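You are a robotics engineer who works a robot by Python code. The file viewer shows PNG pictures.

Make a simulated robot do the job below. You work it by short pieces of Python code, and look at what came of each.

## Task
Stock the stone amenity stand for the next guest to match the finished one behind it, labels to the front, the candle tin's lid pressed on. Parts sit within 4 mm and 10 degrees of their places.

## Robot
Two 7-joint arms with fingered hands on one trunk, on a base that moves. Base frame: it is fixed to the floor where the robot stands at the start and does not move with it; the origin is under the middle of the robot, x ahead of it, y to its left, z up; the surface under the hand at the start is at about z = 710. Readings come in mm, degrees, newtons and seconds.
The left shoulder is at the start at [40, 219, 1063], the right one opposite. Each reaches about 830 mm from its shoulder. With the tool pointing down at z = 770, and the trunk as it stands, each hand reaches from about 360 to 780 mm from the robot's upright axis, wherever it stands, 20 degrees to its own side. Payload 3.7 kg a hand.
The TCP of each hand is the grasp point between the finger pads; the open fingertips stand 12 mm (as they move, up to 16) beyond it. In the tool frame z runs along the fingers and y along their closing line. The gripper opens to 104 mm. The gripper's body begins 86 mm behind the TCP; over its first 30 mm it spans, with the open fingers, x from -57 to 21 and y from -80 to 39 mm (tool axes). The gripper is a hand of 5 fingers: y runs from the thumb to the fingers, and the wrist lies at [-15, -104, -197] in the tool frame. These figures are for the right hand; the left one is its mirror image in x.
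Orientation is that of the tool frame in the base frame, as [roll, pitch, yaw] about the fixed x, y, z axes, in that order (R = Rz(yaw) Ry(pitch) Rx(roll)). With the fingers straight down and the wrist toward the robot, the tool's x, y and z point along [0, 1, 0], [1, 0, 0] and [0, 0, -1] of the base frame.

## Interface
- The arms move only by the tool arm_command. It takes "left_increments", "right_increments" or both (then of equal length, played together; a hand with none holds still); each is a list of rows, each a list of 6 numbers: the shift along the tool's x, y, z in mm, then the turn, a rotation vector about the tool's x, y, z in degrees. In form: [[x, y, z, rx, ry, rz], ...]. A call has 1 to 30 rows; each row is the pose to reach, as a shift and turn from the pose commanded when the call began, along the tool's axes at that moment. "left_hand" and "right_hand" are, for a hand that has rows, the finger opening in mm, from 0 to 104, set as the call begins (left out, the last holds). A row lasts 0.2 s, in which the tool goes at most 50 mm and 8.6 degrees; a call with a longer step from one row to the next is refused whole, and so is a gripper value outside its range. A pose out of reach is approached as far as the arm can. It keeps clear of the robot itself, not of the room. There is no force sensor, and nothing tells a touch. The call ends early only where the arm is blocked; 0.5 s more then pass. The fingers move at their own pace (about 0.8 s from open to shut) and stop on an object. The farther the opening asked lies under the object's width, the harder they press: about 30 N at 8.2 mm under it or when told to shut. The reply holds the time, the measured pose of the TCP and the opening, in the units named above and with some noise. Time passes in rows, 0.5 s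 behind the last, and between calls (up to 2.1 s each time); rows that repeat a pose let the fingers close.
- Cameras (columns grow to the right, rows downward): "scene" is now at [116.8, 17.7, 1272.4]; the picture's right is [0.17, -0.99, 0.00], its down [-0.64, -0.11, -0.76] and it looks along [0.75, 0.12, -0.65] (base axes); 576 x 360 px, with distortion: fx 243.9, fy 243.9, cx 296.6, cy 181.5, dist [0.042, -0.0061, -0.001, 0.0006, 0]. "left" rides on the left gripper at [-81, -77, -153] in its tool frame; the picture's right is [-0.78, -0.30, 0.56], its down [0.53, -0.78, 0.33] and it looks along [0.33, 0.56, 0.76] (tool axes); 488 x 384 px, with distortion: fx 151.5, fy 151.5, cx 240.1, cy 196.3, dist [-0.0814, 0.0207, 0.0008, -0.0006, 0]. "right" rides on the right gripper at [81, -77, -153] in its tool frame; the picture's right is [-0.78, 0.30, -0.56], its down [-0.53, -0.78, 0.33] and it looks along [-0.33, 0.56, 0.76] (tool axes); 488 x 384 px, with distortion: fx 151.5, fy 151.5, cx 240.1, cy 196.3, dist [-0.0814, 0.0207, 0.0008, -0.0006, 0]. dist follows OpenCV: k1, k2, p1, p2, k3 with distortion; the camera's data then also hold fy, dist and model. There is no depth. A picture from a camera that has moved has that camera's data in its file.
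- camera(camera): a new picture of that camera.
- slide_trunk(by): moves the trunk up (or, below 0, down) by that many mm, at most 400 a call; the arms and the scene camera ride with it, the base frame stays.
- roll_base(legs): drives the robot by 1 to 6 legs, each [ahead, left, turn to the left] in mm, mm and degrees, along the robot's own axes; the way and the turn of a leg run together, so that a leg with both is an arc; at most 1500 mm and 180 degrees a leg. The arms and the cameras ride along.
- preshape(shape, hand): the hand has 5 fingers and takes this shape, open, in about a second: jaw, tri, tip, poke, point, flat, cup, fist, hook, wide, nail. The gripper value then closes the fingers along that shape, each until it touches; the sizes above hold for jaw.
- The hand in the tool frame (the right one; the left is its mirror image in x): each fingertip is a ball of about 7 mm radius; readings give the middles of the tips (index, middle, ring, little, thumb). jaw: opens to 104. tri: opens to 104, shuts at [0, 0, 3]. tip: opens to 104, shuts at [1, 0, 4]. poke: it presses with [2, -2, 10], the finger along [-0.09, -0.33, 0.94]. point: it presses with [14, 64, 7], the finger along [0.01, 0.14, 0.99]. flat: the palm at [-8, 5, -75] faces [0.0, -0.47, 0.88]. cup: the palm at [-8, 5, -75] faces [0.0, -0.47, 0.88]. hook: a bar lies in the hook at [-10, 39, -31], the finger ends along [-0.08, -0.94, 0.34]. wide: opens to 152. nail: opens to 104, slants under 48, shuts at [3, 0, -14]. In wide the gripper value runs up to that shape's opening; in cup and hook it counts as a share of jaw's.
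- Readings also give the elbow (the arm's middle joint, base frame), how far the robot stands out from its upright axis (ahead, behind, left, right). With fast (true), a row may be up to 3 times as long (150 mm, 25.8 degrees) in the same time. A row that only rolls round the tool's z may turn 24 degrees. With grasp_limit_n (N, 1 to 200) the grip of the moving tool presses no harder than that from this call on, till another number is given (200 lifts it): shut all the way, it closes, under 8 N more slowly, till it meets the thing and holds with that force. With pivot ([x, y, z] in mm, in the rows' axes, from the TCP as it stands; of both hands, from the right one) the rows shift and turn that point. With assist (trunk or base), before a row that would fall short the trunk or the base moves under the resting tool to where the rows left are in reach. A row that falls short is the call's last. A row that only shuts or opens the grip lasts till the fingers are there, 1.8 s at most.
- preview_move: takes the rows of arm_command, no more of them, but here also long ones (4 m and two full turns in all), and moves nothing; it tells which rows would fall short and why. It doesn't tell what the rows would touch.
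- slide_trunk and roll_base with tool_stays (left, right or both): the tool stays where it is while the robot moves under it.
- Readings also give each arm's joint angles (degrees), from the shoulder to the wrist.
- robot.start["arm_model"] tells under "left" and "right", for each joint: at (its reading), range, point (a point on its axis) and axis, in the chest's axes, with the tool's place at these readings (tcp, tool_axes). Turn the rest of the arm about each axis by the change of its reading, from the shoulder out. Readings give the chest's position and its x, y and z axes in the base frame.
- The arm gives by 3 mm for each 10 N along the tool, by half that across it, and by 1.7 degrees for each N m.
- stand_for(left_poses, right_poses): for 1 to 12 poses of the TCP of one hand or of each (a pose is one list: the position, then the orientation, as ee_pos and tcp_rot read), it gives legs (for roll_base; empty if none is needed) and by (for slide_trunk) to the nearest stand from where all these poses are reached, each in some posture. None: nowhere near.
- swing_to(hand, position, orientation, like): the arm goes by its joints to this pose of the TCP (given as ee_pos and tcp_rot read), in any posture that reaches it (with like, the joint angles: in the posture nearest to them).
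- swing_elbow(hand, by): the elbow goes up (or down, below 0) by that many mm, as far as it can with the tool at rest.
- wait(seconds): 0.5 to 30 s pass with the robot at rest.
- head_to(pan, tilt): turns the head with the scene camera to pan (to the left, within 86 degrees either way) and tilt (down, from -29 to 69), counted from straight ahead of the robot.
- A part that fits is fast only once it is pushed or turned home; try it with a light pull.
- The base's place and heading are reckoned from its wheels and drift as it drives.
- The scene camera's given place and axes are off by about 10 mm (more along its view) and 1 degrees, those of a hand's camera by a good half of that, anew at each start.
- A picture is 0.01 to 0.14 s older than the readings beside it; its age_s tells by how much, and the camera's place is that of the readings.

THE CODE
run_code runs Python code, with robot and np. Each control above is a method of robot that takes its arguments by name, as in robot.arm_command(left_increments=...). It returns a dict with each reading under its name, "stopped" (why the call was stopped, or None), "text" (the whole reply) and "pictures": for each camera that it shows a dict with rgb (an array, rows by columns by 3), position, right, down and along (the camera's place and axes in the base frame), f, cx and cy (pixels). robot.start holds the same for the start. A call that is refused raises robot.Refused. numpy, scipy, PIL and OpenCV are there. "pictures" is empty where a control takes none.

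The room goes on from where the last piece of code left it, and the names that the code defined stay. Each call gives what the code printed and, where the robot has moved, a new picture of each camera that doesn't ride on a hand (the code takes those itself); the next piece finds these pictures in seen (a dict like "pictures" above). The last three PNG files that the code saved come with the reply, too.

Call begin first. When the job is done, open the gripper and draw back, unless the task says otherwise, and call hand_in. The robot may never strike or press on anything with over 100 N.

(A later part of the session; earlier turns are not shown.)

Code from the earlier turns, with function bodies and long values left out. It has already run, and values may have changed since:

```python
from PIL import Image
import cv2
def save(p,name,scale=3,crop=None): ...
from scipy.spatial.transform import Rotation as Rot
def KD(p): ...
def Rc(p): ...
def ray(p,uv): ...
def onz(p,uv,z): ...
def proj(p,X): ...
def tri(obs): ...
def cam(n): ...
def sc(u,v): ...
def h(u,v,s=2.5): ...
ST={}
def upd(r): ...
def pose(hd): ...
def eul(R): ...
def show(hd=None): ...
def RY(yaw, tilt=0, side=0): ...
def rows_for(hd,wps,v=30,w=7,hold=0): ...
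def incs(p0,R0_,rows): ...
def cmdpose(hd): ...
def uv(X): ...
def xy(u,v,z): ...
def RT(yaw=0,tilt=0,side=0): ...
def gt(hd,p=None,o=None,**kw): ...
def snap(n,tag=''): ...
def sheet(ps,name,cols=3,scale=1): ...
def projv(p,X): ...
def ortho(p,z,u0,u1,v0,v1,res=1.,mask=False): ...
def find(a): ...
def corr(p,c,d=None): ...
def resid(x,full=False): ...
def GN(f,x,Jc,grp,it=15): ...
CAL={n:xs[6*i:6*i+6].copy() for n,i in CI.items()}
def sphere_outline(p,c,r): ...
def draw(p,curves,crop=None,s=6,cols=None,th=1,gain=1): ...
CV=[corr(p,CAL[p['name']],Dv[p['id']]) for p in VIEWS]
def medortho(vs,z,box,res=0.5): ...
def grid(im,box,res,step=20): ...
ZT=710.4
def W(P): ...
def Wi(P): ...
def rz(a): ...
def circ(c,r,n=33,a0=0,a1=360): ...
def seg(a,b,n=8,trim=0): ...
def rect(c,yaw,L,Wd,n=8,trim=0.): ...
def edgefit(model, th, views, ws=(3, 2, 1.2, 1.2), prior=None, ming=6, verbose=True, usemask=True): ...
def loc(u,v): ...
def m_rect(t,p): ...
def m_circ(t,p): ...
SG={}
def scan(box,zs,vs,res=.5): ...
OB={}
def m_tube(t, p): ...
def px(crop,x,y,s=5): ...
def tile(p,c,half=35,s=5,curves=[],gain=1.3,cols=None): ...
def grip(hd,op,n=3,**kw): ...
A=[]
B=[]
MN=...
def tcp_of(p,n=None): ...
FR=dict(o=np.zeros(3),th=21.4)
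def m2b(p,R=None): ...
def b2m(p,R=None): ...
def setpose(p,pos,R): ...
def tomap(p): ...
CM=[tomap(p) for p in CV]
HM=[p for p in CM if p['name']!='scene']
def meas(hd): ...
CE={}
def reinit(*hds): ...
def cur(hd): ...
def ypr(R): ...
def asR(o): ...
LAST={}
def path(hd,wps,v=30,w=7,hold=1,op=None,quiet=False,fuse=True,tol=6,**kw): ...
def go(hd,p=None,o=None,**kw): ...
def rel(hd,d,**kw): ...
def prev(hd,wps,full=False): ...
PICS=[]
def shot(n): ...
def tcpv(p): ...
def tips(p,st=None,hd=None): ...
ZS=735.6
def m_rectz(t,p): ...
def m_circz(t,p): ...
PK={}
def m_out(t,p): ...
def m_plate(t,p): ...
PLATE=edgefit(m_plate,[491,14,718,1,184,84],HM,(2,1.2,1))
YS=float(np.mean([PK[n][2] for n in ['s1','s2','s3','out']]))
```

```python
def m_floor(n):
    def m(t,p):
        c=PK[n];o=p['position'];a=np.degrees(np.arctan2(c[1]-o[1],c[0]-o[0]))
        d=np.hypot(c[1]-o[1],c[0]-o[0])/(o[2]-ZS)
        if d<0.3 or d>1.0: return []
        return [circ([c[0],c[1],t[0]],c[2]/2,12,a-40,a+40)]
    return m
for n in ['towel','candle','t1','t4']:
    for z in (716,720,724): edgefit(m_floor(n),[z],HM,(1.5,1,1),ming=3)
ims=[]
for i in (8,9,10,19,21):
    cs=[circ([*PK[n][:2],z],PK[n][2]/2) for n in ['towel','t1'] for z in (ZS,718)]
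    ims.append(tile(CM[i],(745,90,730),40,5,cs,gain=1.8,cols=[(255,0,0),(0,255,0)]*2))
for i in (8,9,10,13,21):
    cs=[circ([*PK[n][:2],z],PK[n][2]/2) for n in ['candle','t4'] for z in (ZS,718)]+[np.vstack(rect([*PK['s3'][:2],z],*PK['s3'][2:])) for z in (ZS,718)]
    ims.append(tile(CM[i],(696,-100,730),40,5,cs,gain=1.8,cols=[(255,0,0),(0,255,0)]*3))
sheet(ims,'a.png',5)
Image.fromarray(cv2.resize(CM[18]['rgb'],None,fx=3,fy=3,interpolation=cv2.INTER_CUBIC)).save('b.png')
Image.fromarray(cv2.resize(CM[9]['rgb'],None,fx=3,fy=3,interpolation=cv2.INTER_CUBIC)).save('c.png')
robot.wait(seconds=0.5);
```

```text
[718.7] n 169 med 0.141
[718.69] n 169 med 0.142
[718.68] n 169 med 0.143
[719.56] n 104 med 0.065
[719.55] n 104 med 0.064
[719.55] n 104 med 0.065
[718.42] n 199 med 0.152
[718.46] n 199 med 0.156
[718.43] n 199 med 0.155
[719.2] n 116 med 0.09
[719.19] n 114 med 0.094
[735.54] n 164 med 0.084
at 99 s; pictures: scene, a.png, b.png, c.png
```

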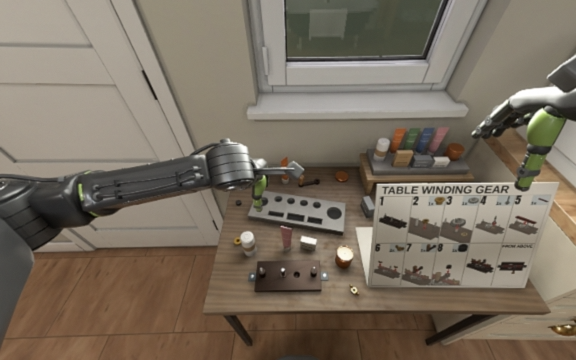

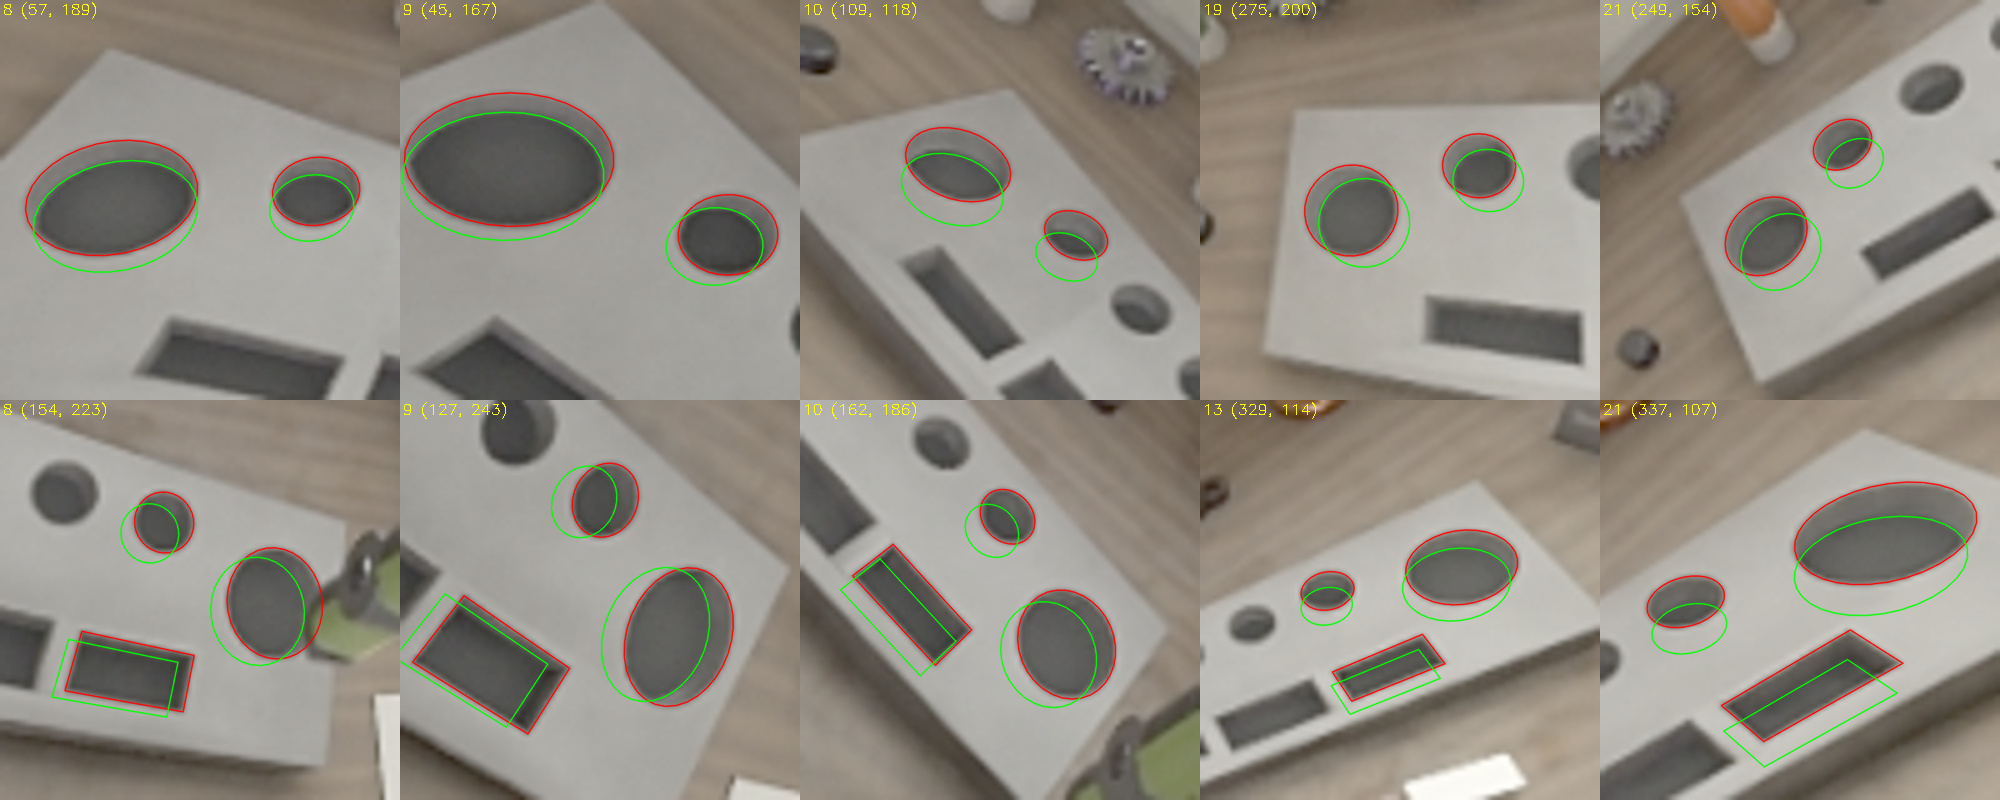

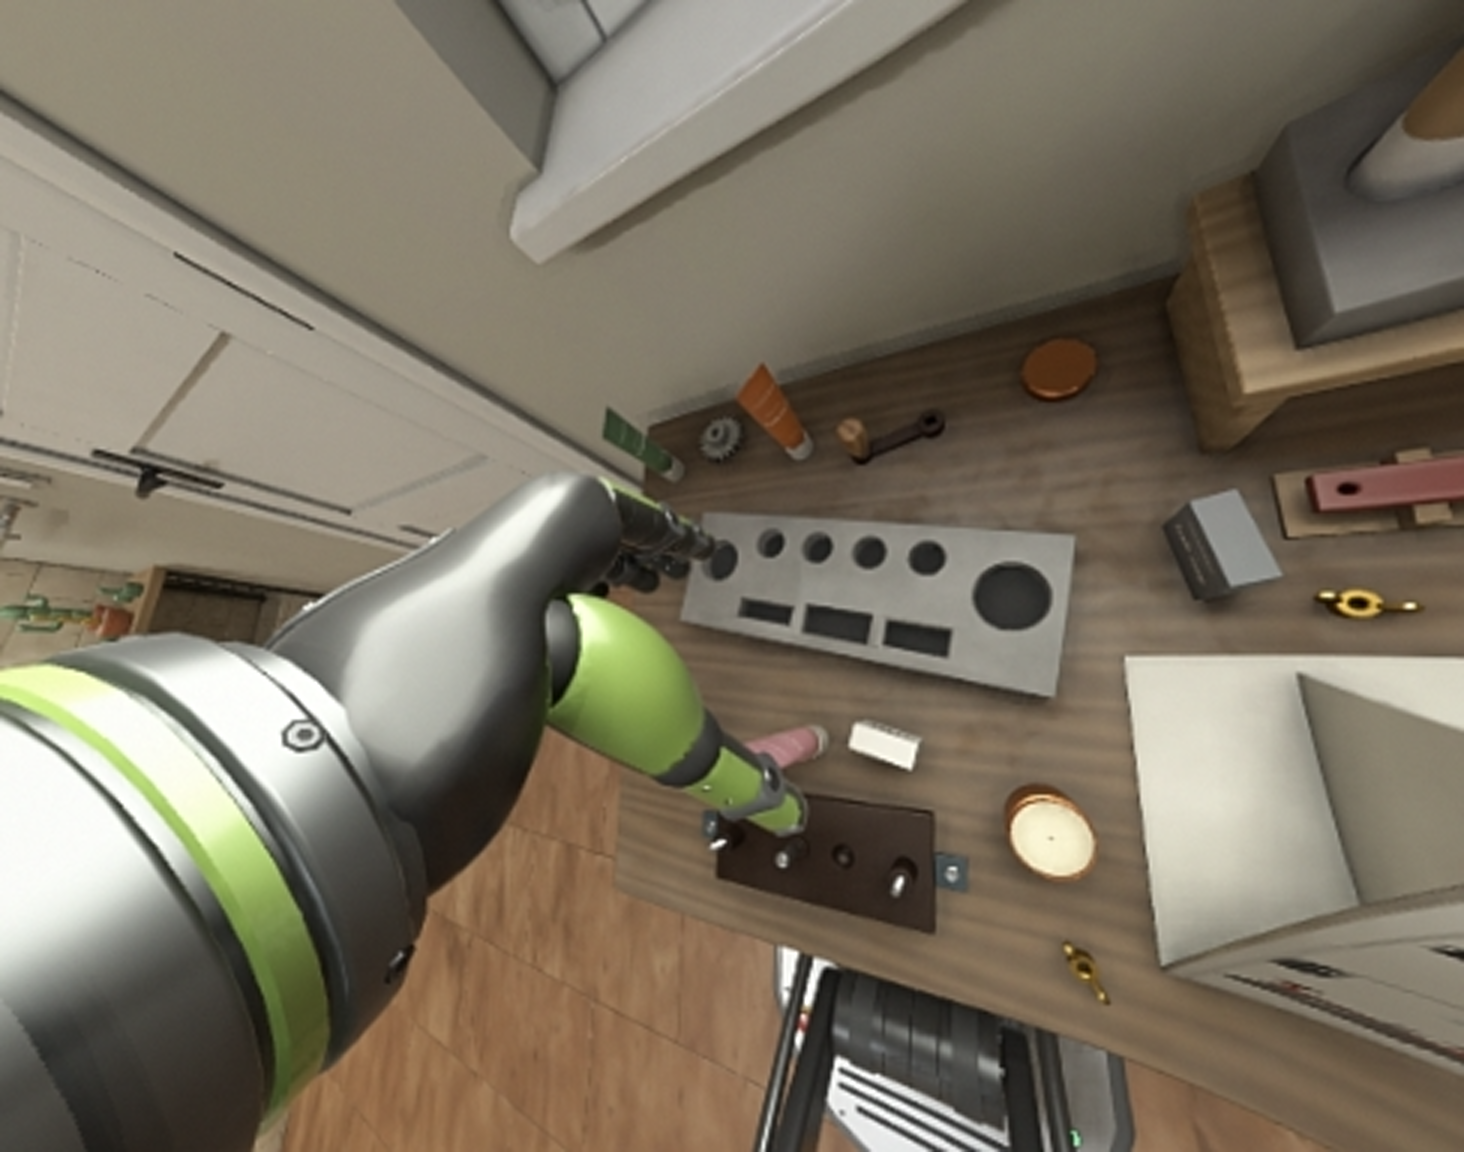

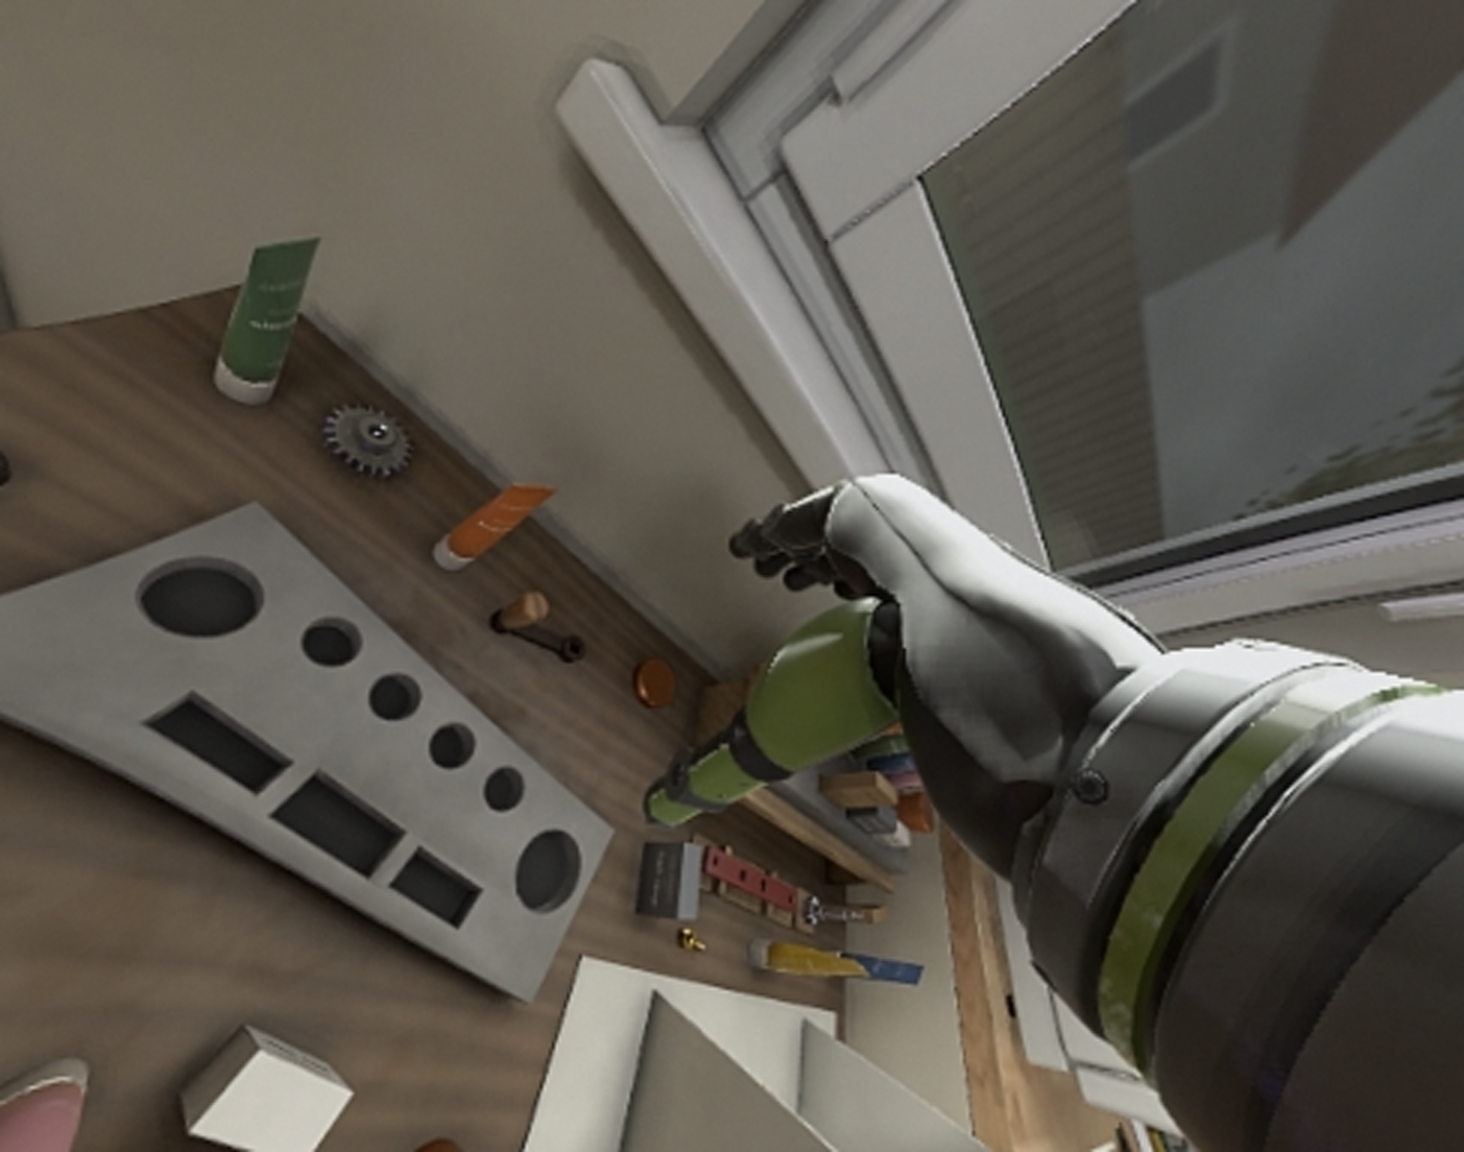

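```python
for n,a,b in [('sill front top',(512,236),(590,60)),('sill front bot',(540,264),(556,106)),('reveal',(540,172),(666,124))]:
    print(n,*tri([(CM[18],h(*a,3)),(CM[9],h(*b,3))]))
print('shelf FL foot',onz(CM[18],h(1207,451,3),ZT),'BL foot',onz(CM[18],h(1168,300,3),ZT))
for z in (780,790,800): print(z,onz(CM[18],h(1244,390,3),z),onz(CM[18],h(1192,196,3),z))
print('table back',onz(CM[18],h(1100,296,3),ZT),onz(CM[9],h(400,402,3),ZT))
Z3=np.array([0,0,1.])
def boxv(L,T,H): return np.array([[x*T/2,y*L/2,z*H] for x in(-1,1) for y in(-1,1) for z in(0,1)])
def cylv(D,H): return np.vstack([circ([0,0,0],D/2,17),circ([0,0,H],D/2,17)])
tubev=np.vstack([cylv(25,25),[[0,17.3,121],[0,-17.3,121]]])
SH=dict(white=boxv(46,18.5,42),gray=boxv(55,22.3,49),tan=boxv(50,14.5,72),towel=cylv(38,89),candle=cylv(48,50),lid=cylv(50,11),pink=tubev,green=tubev,orange=tubev,blue=tubev)
POS={n:(np.array([OB[n][0],OB[n][1],ZT]),rz(OB[n][3] if n in('white','gray') else OB[n][2] if n in('pink','green','orange') else 0)) for n in OB}
HELD={}
def objpose(n,p=None):
    for hd,(m,t,R) in HELD.items():
        if m==n:
            a,A=tcpv(p) if p is not None and p['name']==hd else cur(hd); return a+A@t,A@R
    return POS[n]
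def hullmask(mk,p,X,d=2):
    q=projv(p,X)
    q=q[q[:,0]>-900]
    if len(q)<3: return
    hl=cv2.convexHull(np.round(q).astype(np.int32)); cv2.fillPoly(mk,[hl],0); cv2.polylines(mk,[hl],True,0,2*d+1)
pb=np.array([(278,153),(305,152),(390,207),(488,220),(488,384),(385,384),(330,298),(298,250),(262,250),(250,232),(250,212),(265,202),(262,165)])
def handmask(p):
    n=p['name']; mk=np.full(p['rgb'].shape[:2],255,np.uint8)
    if n=='scene': return mk
    q=pb.copy()
    if n=='left': q[:,0]=np.clip(484-q[:,0],0,488)
    cv2.fillPoly(mk,[q.astype(np.int32)],0); t,R=tcpv(p); sg=1 if n=='right' else -1
    for i,c in enumerate(tips(p)):
        base=t+R@np.array([sg*5,-45,-60] if i==4 else [sg*(10-17*i),40,-55])
        hullmask(mk,p,np.vstack([sphere_outline(p,c,8),sphere_outline(p,base,14)]),1)
    return mk
def fullmask(p,skip=()):
    mk=handmask(p)
    for n in POS:
        if n in skip: continue
        t,R=objpose(n,p); hullmask(mk,p,SH[n]@R.T+t)
    return mk
def landmarks():
    cs=[]
    for n,t in PK.items(): cs+= m_out(t,0) if n=='out' else m_rectz(t,0) if n[0]=='s' else m_circz(t,0)
    return cs+m_plate(PLATE,0)
LM=landmarks()
def locate(p,prior=(.8,.8,.8,.1,.1,.1),ws=(1.5,1,1),lm=None,verbose=False):
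    # moves the landmarks about the camera; returns the view with its pose fixed to the map
    p['mask']=fullmask(p); o=p['position']; lm=lm or LM
    m=lambda t,_: [(c-o)@Rot.from_rotvec(t[3:],degrees=True).as_matrix().T+o+t[:3] for c in lm]
    t=edgefit(m,np.zeros(6),[p],ws,prior=prior,verbose=verbose); Q=Rot.from_rotvec(t[3:],degrees=True).as_matrix()
    return setpose(p,o-Q.T@t[:3],Q.T@Rc(p))
for n in('left','right','scene'):
    p=shot(n);q=locate(p,verbose=True)
    if n!='scene': print(tcpv(p)[0],tcpv(q)[0],cur(n)[0])
```

```text
sill front top [920.99 154.73 976.81] [0.8, 0.8]
sill front bot [920.17 155.26 952.92] [1.7, 1.7]
reveal [955.02 126.47 982.64] [1.0, 1.0]
shelf FL foot [ 799.06 -265.19  710.4 ] BL foot [ 927.78 -260.29  710.4 ]
780 [ 803.66 -258.01  780.  ] [ 946.95 -253.34  780.  ]
790 [ 798.34 -253.5   790.  ] [ 937.3  -248.97  790.  ]
800 [ 793.03 -248.99  800.  ] [ 927.65 -244.61  800.  ]
table back [ 947.8  -220.38  710.4 ] [940.47 141.02 710.4 ]
[-0.41 -0.03  0.21 -0.03 -0.01  0.04] n 408 med 0.077
[598.3   78.9  949.27] [598.73  78.95 949.08] [598.28  78.85 949.27]
[-0.07 -2.03  0.47  0.04 -0.05  0.08] n 400 med 0.092
[ 517.67 -331.07 1150.59] [ 517.52 -329.25 1150.1 ] [ 517.65 -331.12 1150.58]
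[ 0.08 -1.9   0.    0.04 -0.    0.14] n 402 med 0.141
at 99 s; pictures: none, as the robot has not moved
```

```python
prev('left',[((520,60,1100),(-80,0,-35))])
go('left',(520,60,1100),(-80,0,-35)); grip('left',40)
upd(robot.head_to(pan=15,tilt=40))
s=shot('scene');l=shot('left')
t,R=tcpv(l); cs=[sphere_outline(s,c,7) for c in tips(l)]+[seg(t+R@[x,-70,z],t+R@[x,70,z],3) for x,z in((0,0),(25,-35),(25,-55))]
sheet([tile(s,t+R@[0,0,-50],70,6,[],1.5),tile(s,t+R@[0,0,-50],70,6,cs,1.5)],'a.png',2)
print(R.T@(s['position']-t))
```

```text
every row is in reach
left at [ 519.94   64.01 1099.02] [-80.23   0.59 -35.09] err [-0.06  4.01 -0.98] 0.51 open 59.1 elb [ 412.  375. 1165.]
[-431.42    7.78  -95.76]
at 105 s; pictures: scene, a.png
```

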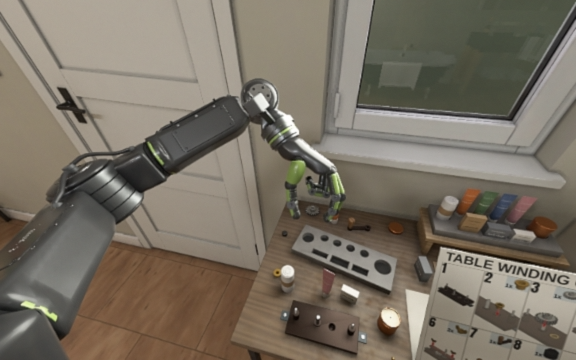

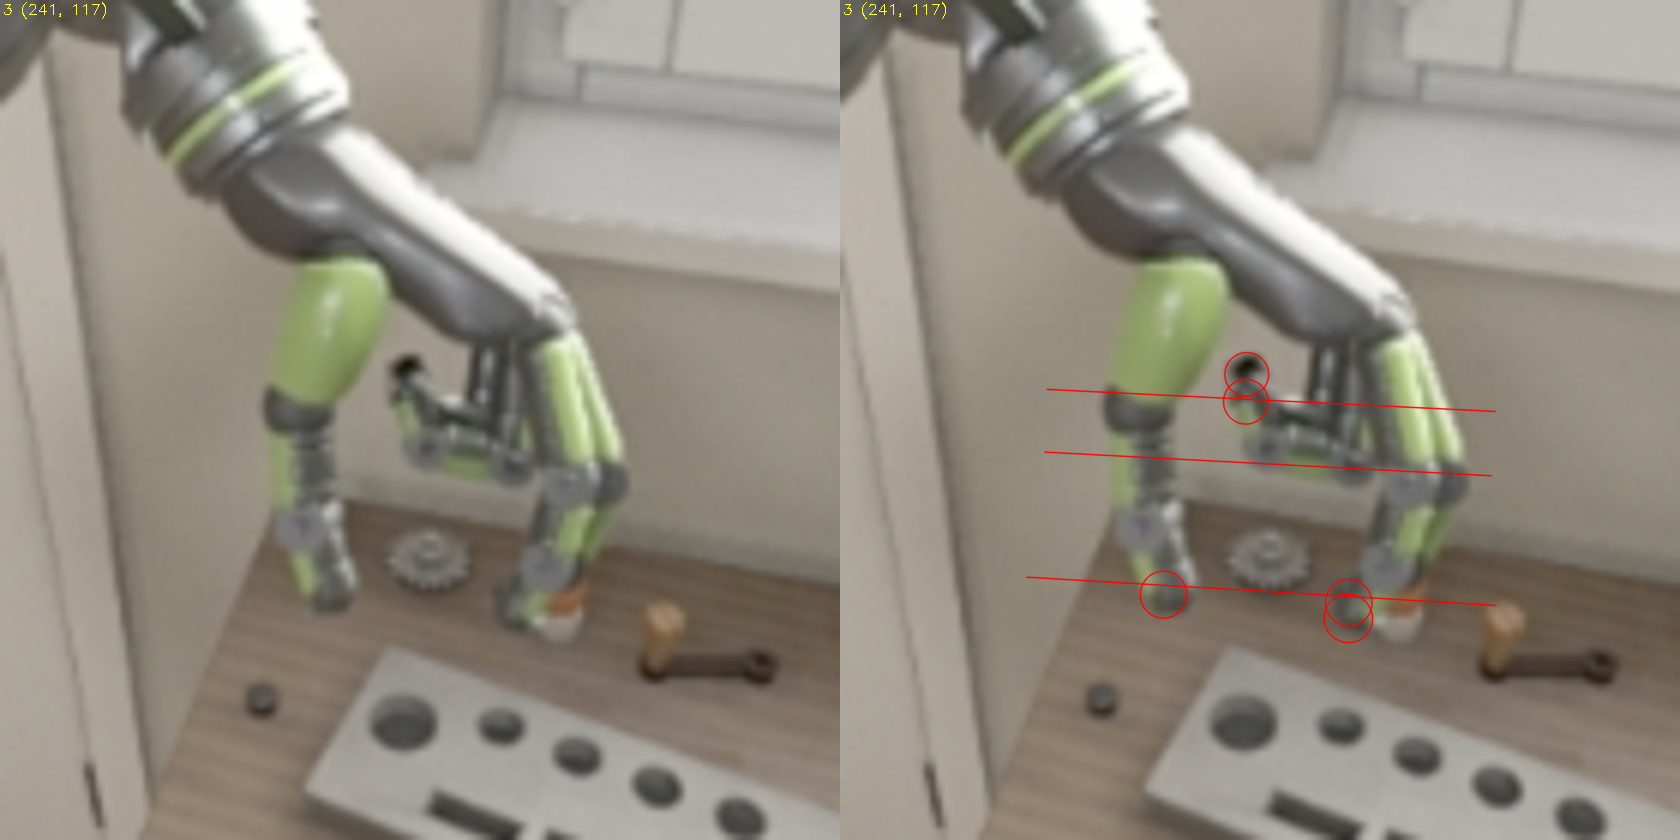

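```python
def wire(n,p=None,pose_=None):
    t,R=pose_ if pose_ is not None else objpose(n,p); S=SH[n]
    if n in('white','gray','tan'):
        cs=[seg(S[a],S[b],4) for a,b in[(0,2),(2,6),(6,4),(4,0),(1,3),(3,7),(7,5),(5,1),(0,1),(2,3),(4,5),(6,7)]]
    elif n in('towel','candle','lid'): cs=[S[:17],S[17:]]
    else: cs=[S[:17],S[17:34],seg(S[34],S[35],4)]
    return [c@R.T+t for c in cs]
def look(hd,n,extra=[],half=55,name='a.png',others=(),loc=True,c=None):
    p=shot(hd); 
    if loc: p=locate(p)
    t,R=objpose(n,p); c=t+R@[0,0,SH[n][:,2].max()*.5] if c is None else c
    ims=[]
    for q in [p]+[shot(o) for o in others]:
        cs=wire(n,p);tp=[sphere_outline(q,k,7) for i,k in enumerate(tips(p)) if i in(0,1,4)]
        hf=half if q is p else 40; s=550/2/hf
        ims+=[tile(q,c,hf,s,[],1.3),tile(q,c,hf,s,cs+tp+list(extra),1.3,[(255,0,0)]*len(cs)+[(0,255,255)]*3+[(0,255,0)]*len(extra))]
    sheet(ims,name,2 if len(ims)<=2 else 4)
    print('vis tcp',tcpv(p)[0],ypr(tcpv(p)[1]),'cmd',cur(hd)[0]); return p
upd(robot.head_to(pan=0,tilt=52))
T0=OB['towel'][:2]
go('left',(*T0,900),(0,0,0),op=64,hold=3)
go('left',(*T0,830),hold=2)
p=look('left','towel',others=['scene'])
```

```text
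left at [567.14 135.35 901.63] [0.04 0.06 0.21] err [-2.85  2.16  1.63] 0.22 open 62.8 elb [ 355.  424. 1116.]
left at [569.62 131.89 831.42] [-0.07  0.08  0.11] err [-0.37 -1.3   1.42] 0.11 open 62.8 elb [ 351.  411. 1085.]
vis tcp [569.77 131.65 830.98] [-0.29  0.08  0.11] cmd [569.9  132.87 830.36]
at 110 s; pictures: scene
```

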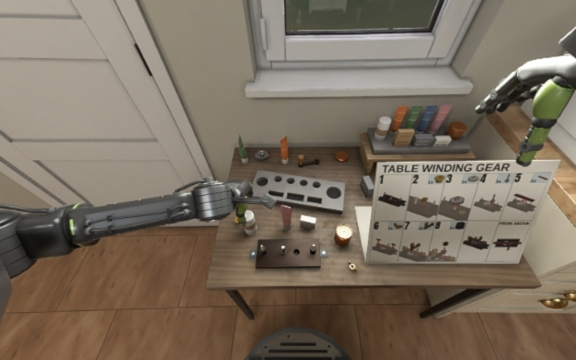

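View /workdir/runs/start0/a.png

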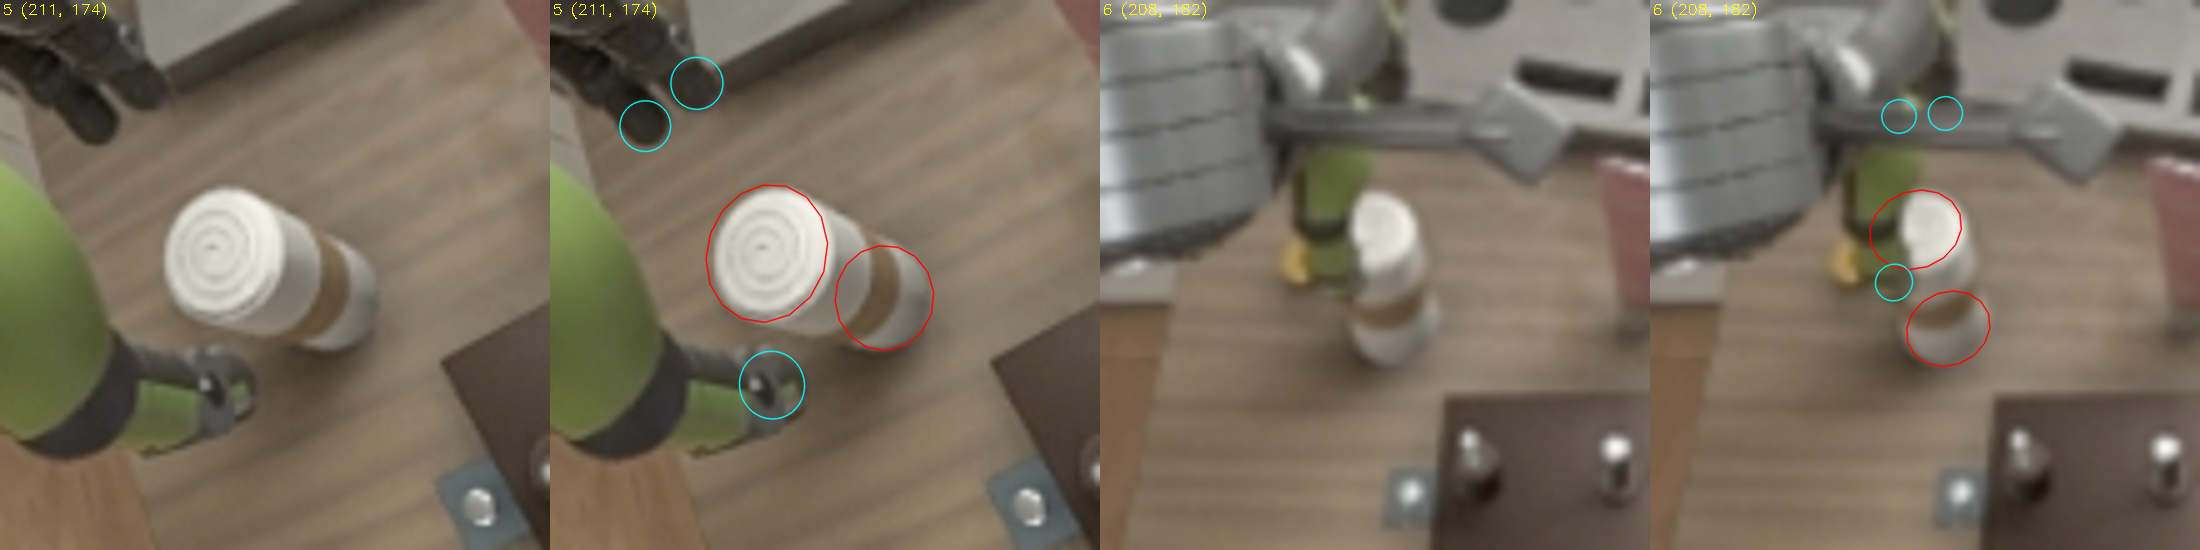

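```python
def look(hd,n,extra=[],half=55,name='a.png',others=(),loc=True,c=None):
    p=shot(hd); 
    if loc: p=locate(p)
    t,R=objpose(n,p); c=t+R@[0,0,SH[n][:,2].max()*.5] if c is None else c
    ims=[]
    for q in [p]+[shot(o) for o in others]:
        cs=wire(n,p);tp=[sphere_outline(q,k,7) for i,k in enumerate(tips(p)) if i in(0,1,4)]
        hf=half if q is p else 40; s=480/2/hf
        ims+=[tile(q,c,hf,s,[],1.3),tile(q,c,hf,s,cs+tp+list(extra),1.3,[(255,0,0)]*len(cs)+[(0,255,255)]*3+[(0,255,0)]*len(extra))]
    sheet(ims,name,2 if len(ims)<=2 else 4)
    print('vis tcp',tcpv(p)[0],ypr(tcpv(p)[1]),'cmd',cur(hd)[0]); return p
def attach(hd,n,p=None):
    a,A=tcpv(p) if p is not None else cur(hd); t,R=POS[n]; HELD[hd]=(n,A.T@(t-a),A.T@R)
def close(hd,f=8,n=5):
    grip(hd,0,n,grasp_limit_n=f); print('open',ST[hd+'_opening'],[ST[hd+'_fingertips'][i] for i in(0,1,4)])
go('left',(T0[0],T0[1]+.5,781),v=12,hold=2)
grip('left',48,2)
p=look('left','towel',name='a.png')
close('left',8)
p=look('left','towel',name='b.png');attach('left','towel',p)
rel('left',(0,0,25),v=8);rel('left',(0,0,35),v=15)
p=look('left','towel',name='c.png',others=['scene']);print(ST['left_opening'],ST['left_fingertips'])
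```

```text
left at [571.93 133.17 781.13] [-0.04 -0.07  0.21] err [ 1.94 -0.52  0.13] 0.18 open 62.8 elb [ 340.  400. 1064.]
vis tcp [572.09 133.01 781.35] [-0.17  0.03  0.2 ] cmd [570.48 133.56 781.03]
open 32.3 [[-8.2, 22.3, 5.0], [9.1, 22.2, 3.9], [0.7, -24.5, 2.8]]
vis tcp [572.08 133.   781.41] [-0.15  0.02  0.22] cmd [570.48 133.56 781.03]
left at [570.68 132.61 804.79] [-0.04  0.05  0.15] err [ 0.2  -0.95 -1.24] 0.06 open 31.7 elb [ 343.  406. 1076.]
left at [571.31 133.6  840.1 ] [-0.1   0.03  0.18] err [ 0.78  0.27 -0.62] 0.09 open 31.7 elb [ 347.  411. 1089.]
vis tcp [571.89 133.91 840.28] [-0.2   0.15  0.12] cmd [570.72 133.39 840.57]
31.7 [[-9.1, 22.0, 4.1], [7.6, 21.5, 3.9], [25.2, -3.6, -65.3], [37.0, -5.1, -70.1], [0.7, -24.5, 2.8]]
at 117 s; pictures: scene, a.png, b.png, c.png
```

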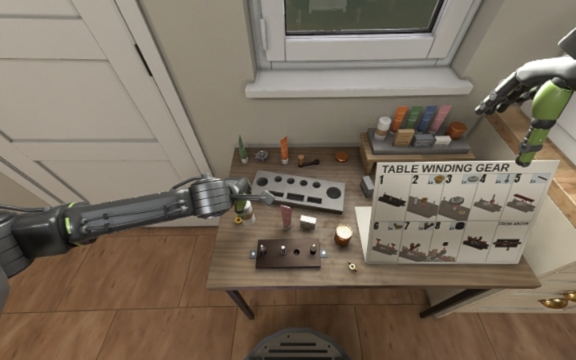

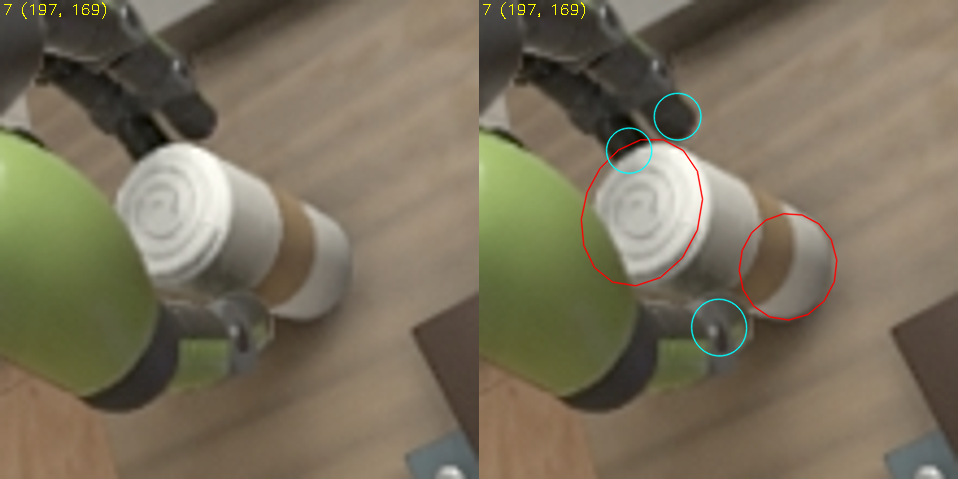

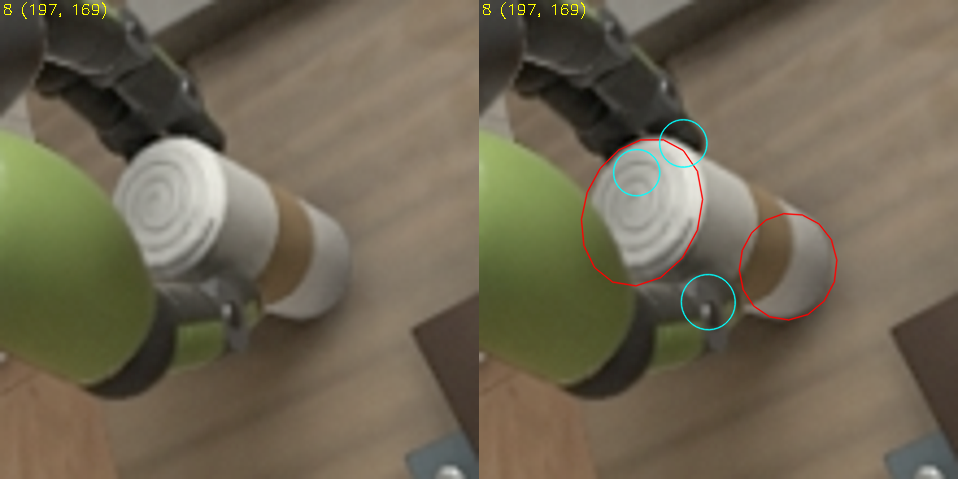

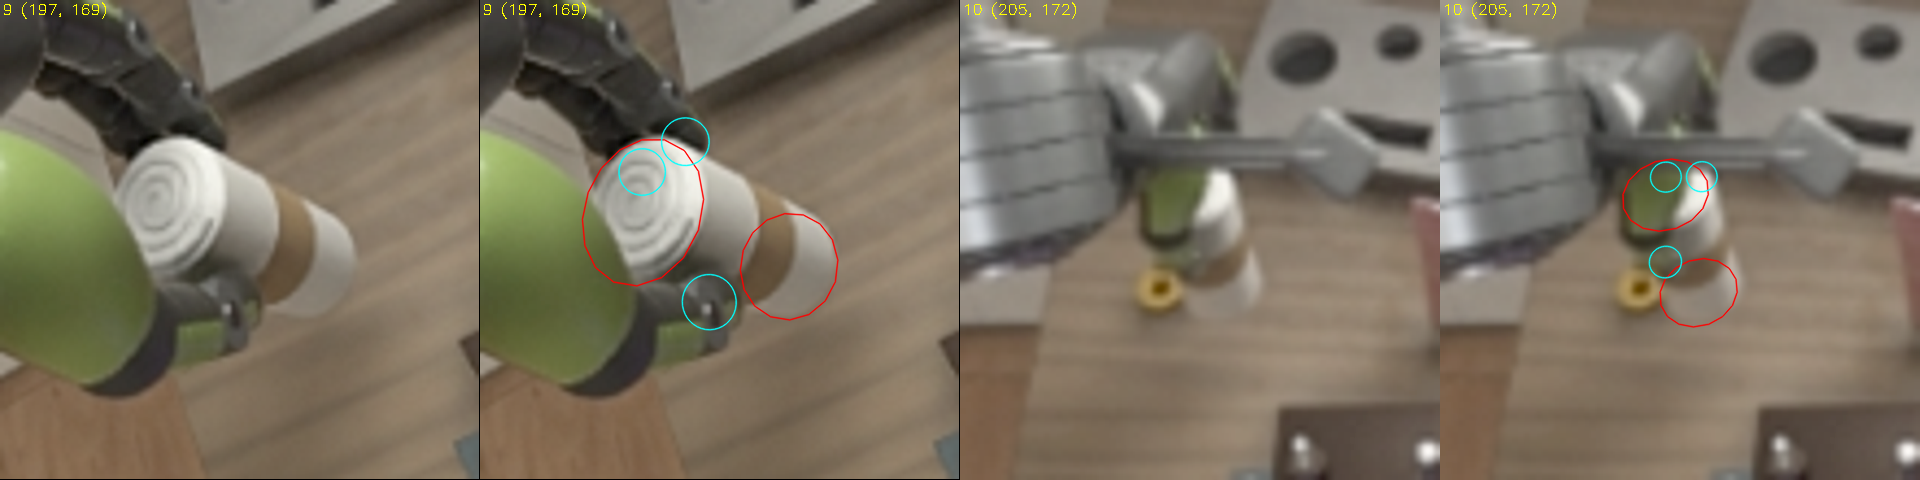

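```python
def cyl_curves(t,R,o,D,z0,z1,top=True,bot=True,rtop=None):
    ol=R.T@(o-t);a=np.degrees(np.arctan2(ol[1],ol[0]));s=np.degrees(np.arccos(min(1,D/2/np.hypot(ol[0],ol[1]))))
    cs=[seg(rz(a+k*s)@[D/2,0,z0],rz(a+k*s)@[D/2,0,z1],12,.08) for k in(-1,1)]
    if bot: cs.append(circ([0,0,z0],D/2,14,a-s*.9,a+s*.9))
    if top: cs.append(circ([0,0,z1],(rtop or D)/2,16,a+s,a+360-s))
    return [c@R.T+t for c in cs]
def box_curves(t,R,o,L,T,H):
    ol=R.T@(o-t);S=boxv(L,T,H);vis={('x',0):ol[0]<-T/2,('x',1):ol[0]>T/2,('y',0):ol[1]<-L/2,('y',1):ol[1]>L/2,('z',0):ol[2]<0,('z',1):ol[2]>H}
    cs=[]
    for a,b in[(0,2),(2,6),(6,4),(4,0),(1,3),(3,7),(7,5),(5,1),(0,1),(2,3),(4,5),(6,7)]:
        fa=[(k,(a>>s)&1) for k,s in(('x',2),('y',1),('z',0)) if (a>>s)&1==(b>>s)&1]
        if any(vis[f] for f in fa): cs.append(seg(S[a],S[b],9,.1))
    return [c@R.T+t for c in cs]
DIM=dict(towel=[37.5,86.],candle=[47.,43.],white=[46.2,18.6,41.6],gray=[55,22.4,48.8],tan=[50,14.5,72],lid=[50,10])
def curves(n,t,R,o,dim=None):
    d=DIM[n] if dim is None and n in DIM else dim
    if n in('white','gray','tan'): return box_curves(t,R,o,*d)
    if n=='candle': return cyl_curves(t,R,o,d[0],0,d[1],top=False)
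    if n in('towel','lid'): return cyl_curves(t,R,o,d[0],0,d[1])
    return tube_curves(t,R,o)
def thumbmask(p):
    n=p['name']; mk=np.full(p['rgb'].shape[:2],255,np.uint8)
    if n=='scene': return mk
    q=pb.copy()
    if n=='left': q[:,0]=np.clip(484-q[:,0],0,488)
    cv2.fillPoly(mk,[q.astype(np.int32)],0); t,R=tcpv(p); sg=1 if n=='right' else -1
    c=tips(p)[4];hullmask(mk,p,np.vstack([sphere_outline(p,c,8),sphere_outline(p,c+R@[0,-8,-20],9),sphere_outline(p,t+R@[sg*5,-40,-60],15)]),1)
    return mk
def fitobj(n,views,t,R,prior=(3,3,1,3,3,3),ws=(2,1.2,1),ming=5,masks=True):
    c=t+R@[0,0,SH[n][:,2].max()*.75]
    def P(x): Q=Rot.from_rotvec(x[3:],degrees=True).as_matrix(); return Q@(t-c)+c+x[:3],Q@R
    for p in views:
        if masks: p['mask']=thumbmask(p)
    x=edgefit(lambda x,p:curves(n,*P(x),p['position']),np.zeros(6),views,ws,prior=prior,ming=ming)
    return P(x)
def showfit(n,views,t,R,name='a.png',half=45,extra=[],c=None):
    c=t+R@[0,0,SH[n][:,2].max()*.5] if c is None else c;ims=[]
    for p in views:
        hf=half if p['name']!='scene' else 35; s=480/2/hf; cs=curves(n,t,R,p['position'])
        ims+=[tile(p,c,hf,s,[],1.3),tile(p,c,hf,s,cs+list(extra),1.3,[(255,0,0)]*len(cs)+[(0,255,0)]*len(extra))]
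    sheet(ims,name,min(4,len(ims)))
vs=[PICS[5],PICS[7]]+[CM[i] for i in (0,2,5,6,7,10,14,15,17,19,21)]
for p in vs[:2]: p['mask']=thumbmask(p)
x=edgefit(lambda x,p:curves('towel',np.array([x[0],x[1],ZT]),np.eye(3),p['position'],x[2:]),[*T0,37.5,87],vs,(1.5,1,1))
DIM['towel']=list(x[2:]);SH['towel']=cylv(x[2],x[3]+1)
def refit(hd,p,name='b.png',others=[],**kw):
    n=HELD[hd][0];t,R=fitobj(n,[p]+others,*objpose(n,p),**kw);a,A=tcpv(p);HELD[hd]=(n,A.T@(t-a),A.T@R)
    print('obj base',t,'tilt/yaw',Rot.from_matrix(R).as_euler('xyz',degrees=True),'in tool',HELD[hd][1]); return t,R
p=PICS[9];t,R=refit('left',p);showfit('towel',[p,PICS[10]],t,R,'b.png')
def tcp_for(hd,base,yaw):
    n,t,R=HELD[hd]; A=rz(yaw)@R.T; return np.array(base,float)-A@t,A
ZF=719.
go('left',*tcp_for('left',(*PK['towel'][:2],765),0),v=20,hold=2)
go('left',*tcp_for('left',(*PK['towel'][:2],741),0),v=8,hold=2)
p=locate(shot('left'),verbose=True);t,R=refit('left',p);print(t[:2]-PK['towel'][:2])
showfit('towel',[p,shot('scene')],t,R,'a.png',extra=m_circz(PK['towel'],0))
```

```text
[569.99 133.48  37.04  85.06] n 617 med 0.228
[ 1.68 -0.49  0.74 -0.31  0.44 -0.  ] n 39 med 0.084
obj base [570.43 132.9  769.83] tilt/yaw [-0.35  0.42  0.06] in tool [-0.91 -0.92 70.27]
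left at [744.79 114.21 836.54] [-0.28  0.52  0.44] err [1.29 0.53 1.27] 0.17 open 32.7 elb [ 419.  316. 1099.]
left at [745.6  112.02 811.17] [-0.26  0.5   0.45] err [ 2.11 -1.66 -0.1 ] 0.14 open 32.0 elb [ 415.  306. 1087.]
[ 0.11  0.17 -0.01  0.11 -0.15  0.01] n 270 med 0.145
[-0.48 -0.15  0.61  1.21  0.2  -0.  ] n 41 med 0.079
obj base [743.93 112.27 741.18] tilt/yaw [ 1.02  0.31 -0.12] in tool [ 0.3  -1.62 69.65]
[ 0.8  -1.14]
at 121 s; pictures: scene, b.png, a.png
```

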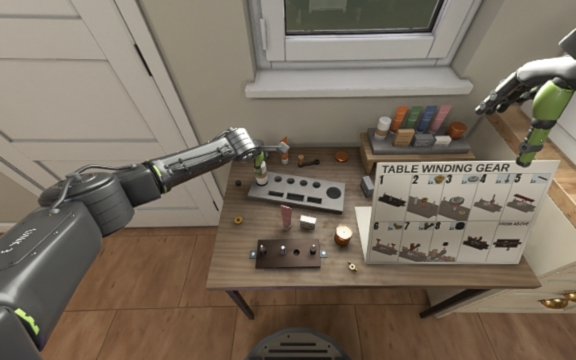

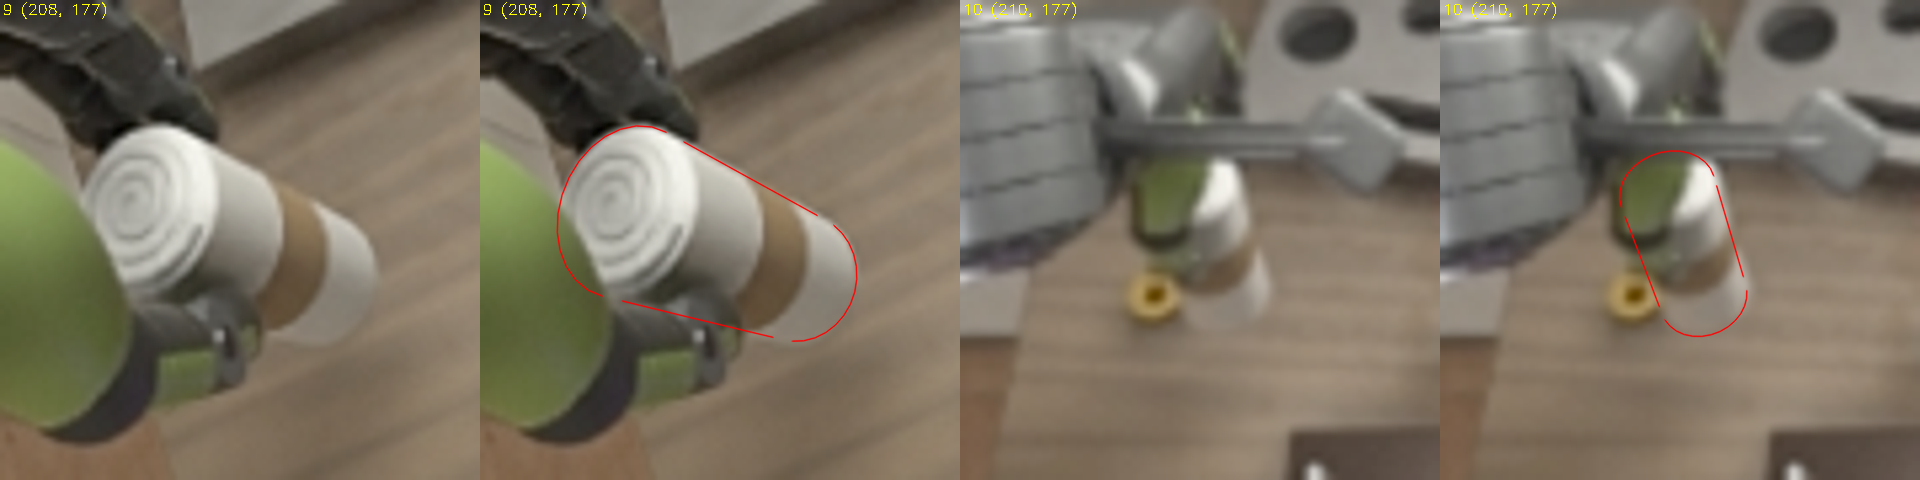

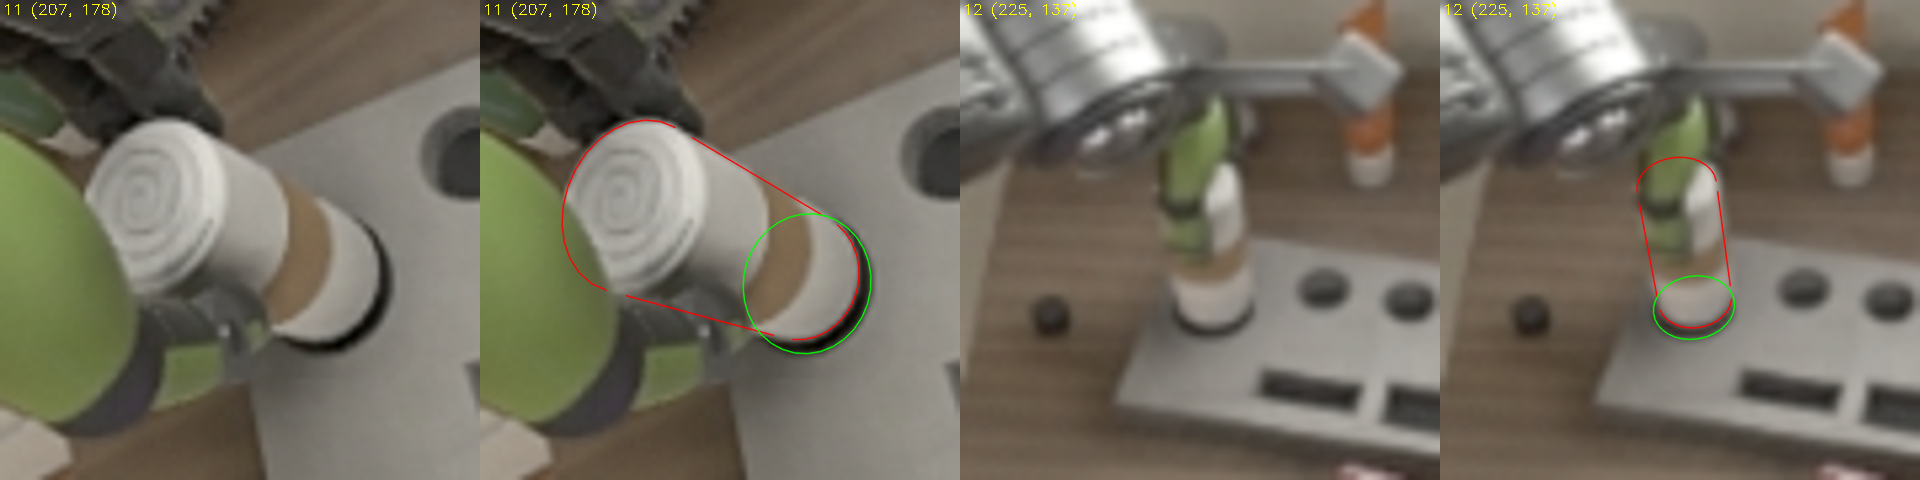

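```python
rel('left',(-.8,1.1,-9),v=3,hold=2,fuse=False)
p=locate(shot('left'));t,R=refit('left',p,prior=(1,1,.5,1,1,1));print(t[:2]-PK['towel'][:2]);showfit('towel',[p],t,R,'a.png',extra=m_circz(PK['towel'],0))
rel('left',(0,0,ZF-t[2]),v=3,hold=2,fuse=False)
p=locate(shot('left'));t,R=refit('left',p,prior=(1,1,.5,1,1,1));print(t[:2]-PK['towel'][:2]);showfit('towel',[p],t,R,'b.png',extra=m_circz(PK['towel'],0))
```

```text
left at [744.42 114.63 801.76] [-0.19  0.47  0.4 ] err [ 1.19  0.27 -0.49] 0.11 open 31.5 elb [ 419.  308. 1085.]
[-2.57 -2.2  -0.12 -0.27 -0.73 -0.01] n 40 med 0.18
obj base [741.48 111.82 732.31] tilt/yaw [ 0.76 -0.54 -0.02] in tool [-2.2  -3.36 69.75]
[-1.66 -1.58]
!! err [ 1.05 -0.56  6.62] 0.5005903058328878 at [744.28 113.8  795.56]
t: 123.6
left_ee_pos: [652.4, 377.3, 796.3]
left_tcp_rot: [179.0, -0.2, 111.1]
left_opening: 32.3
left_shape: tri
left_fingertips: [[-9.2, 21.0, 3.8], [8.6, 21.0, 3.5], [25.2, -3.6, -65.3], [37.0, -5.1, -70.1], [0.2, -25.1, 3.3]]
left_joint angles: [60.7, 21.5, -83.1, 62.3, 34.5, -48.9, 58.1]
left_elbow: [275.1, 434.9, 1076.9]
right_ee_pos: [601.9, -119.6, 1151.3]
right_tcp_rot: [179.9, -0.3, 111.
Traceback (most recent call last):
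  File "code32", line 4, in <module>
    rel('left',(0,0,ZF-t[2]),v=3,hold=2,fuse=False)
    ~~~^^^^^^^^^^^^^^^^^^^^^^^^^^^^^^^^^^^^^^^^^^^^
  File "code25", line 50, in rel
    def rel(hd,d,**kw): return go(hd,cur(hd)[0]+np.array(d,float),**kw)
                               ~~^^^^^^^^^^^^^^^^^^^^^^^^^^^^^^^^^^^^^^
  File "code25", line 49, in go
    def go(hd,p=None,o=None,**kw): return path(hd,[(p,o)],**kw)
                                          ~~~~^^^^^^^^^^^^^^^^^
  File "code25", line 44, in path
    raise RuntimeError('move off')
RuntimeError: move off
at 124 s; pictures: scene, a.png
```

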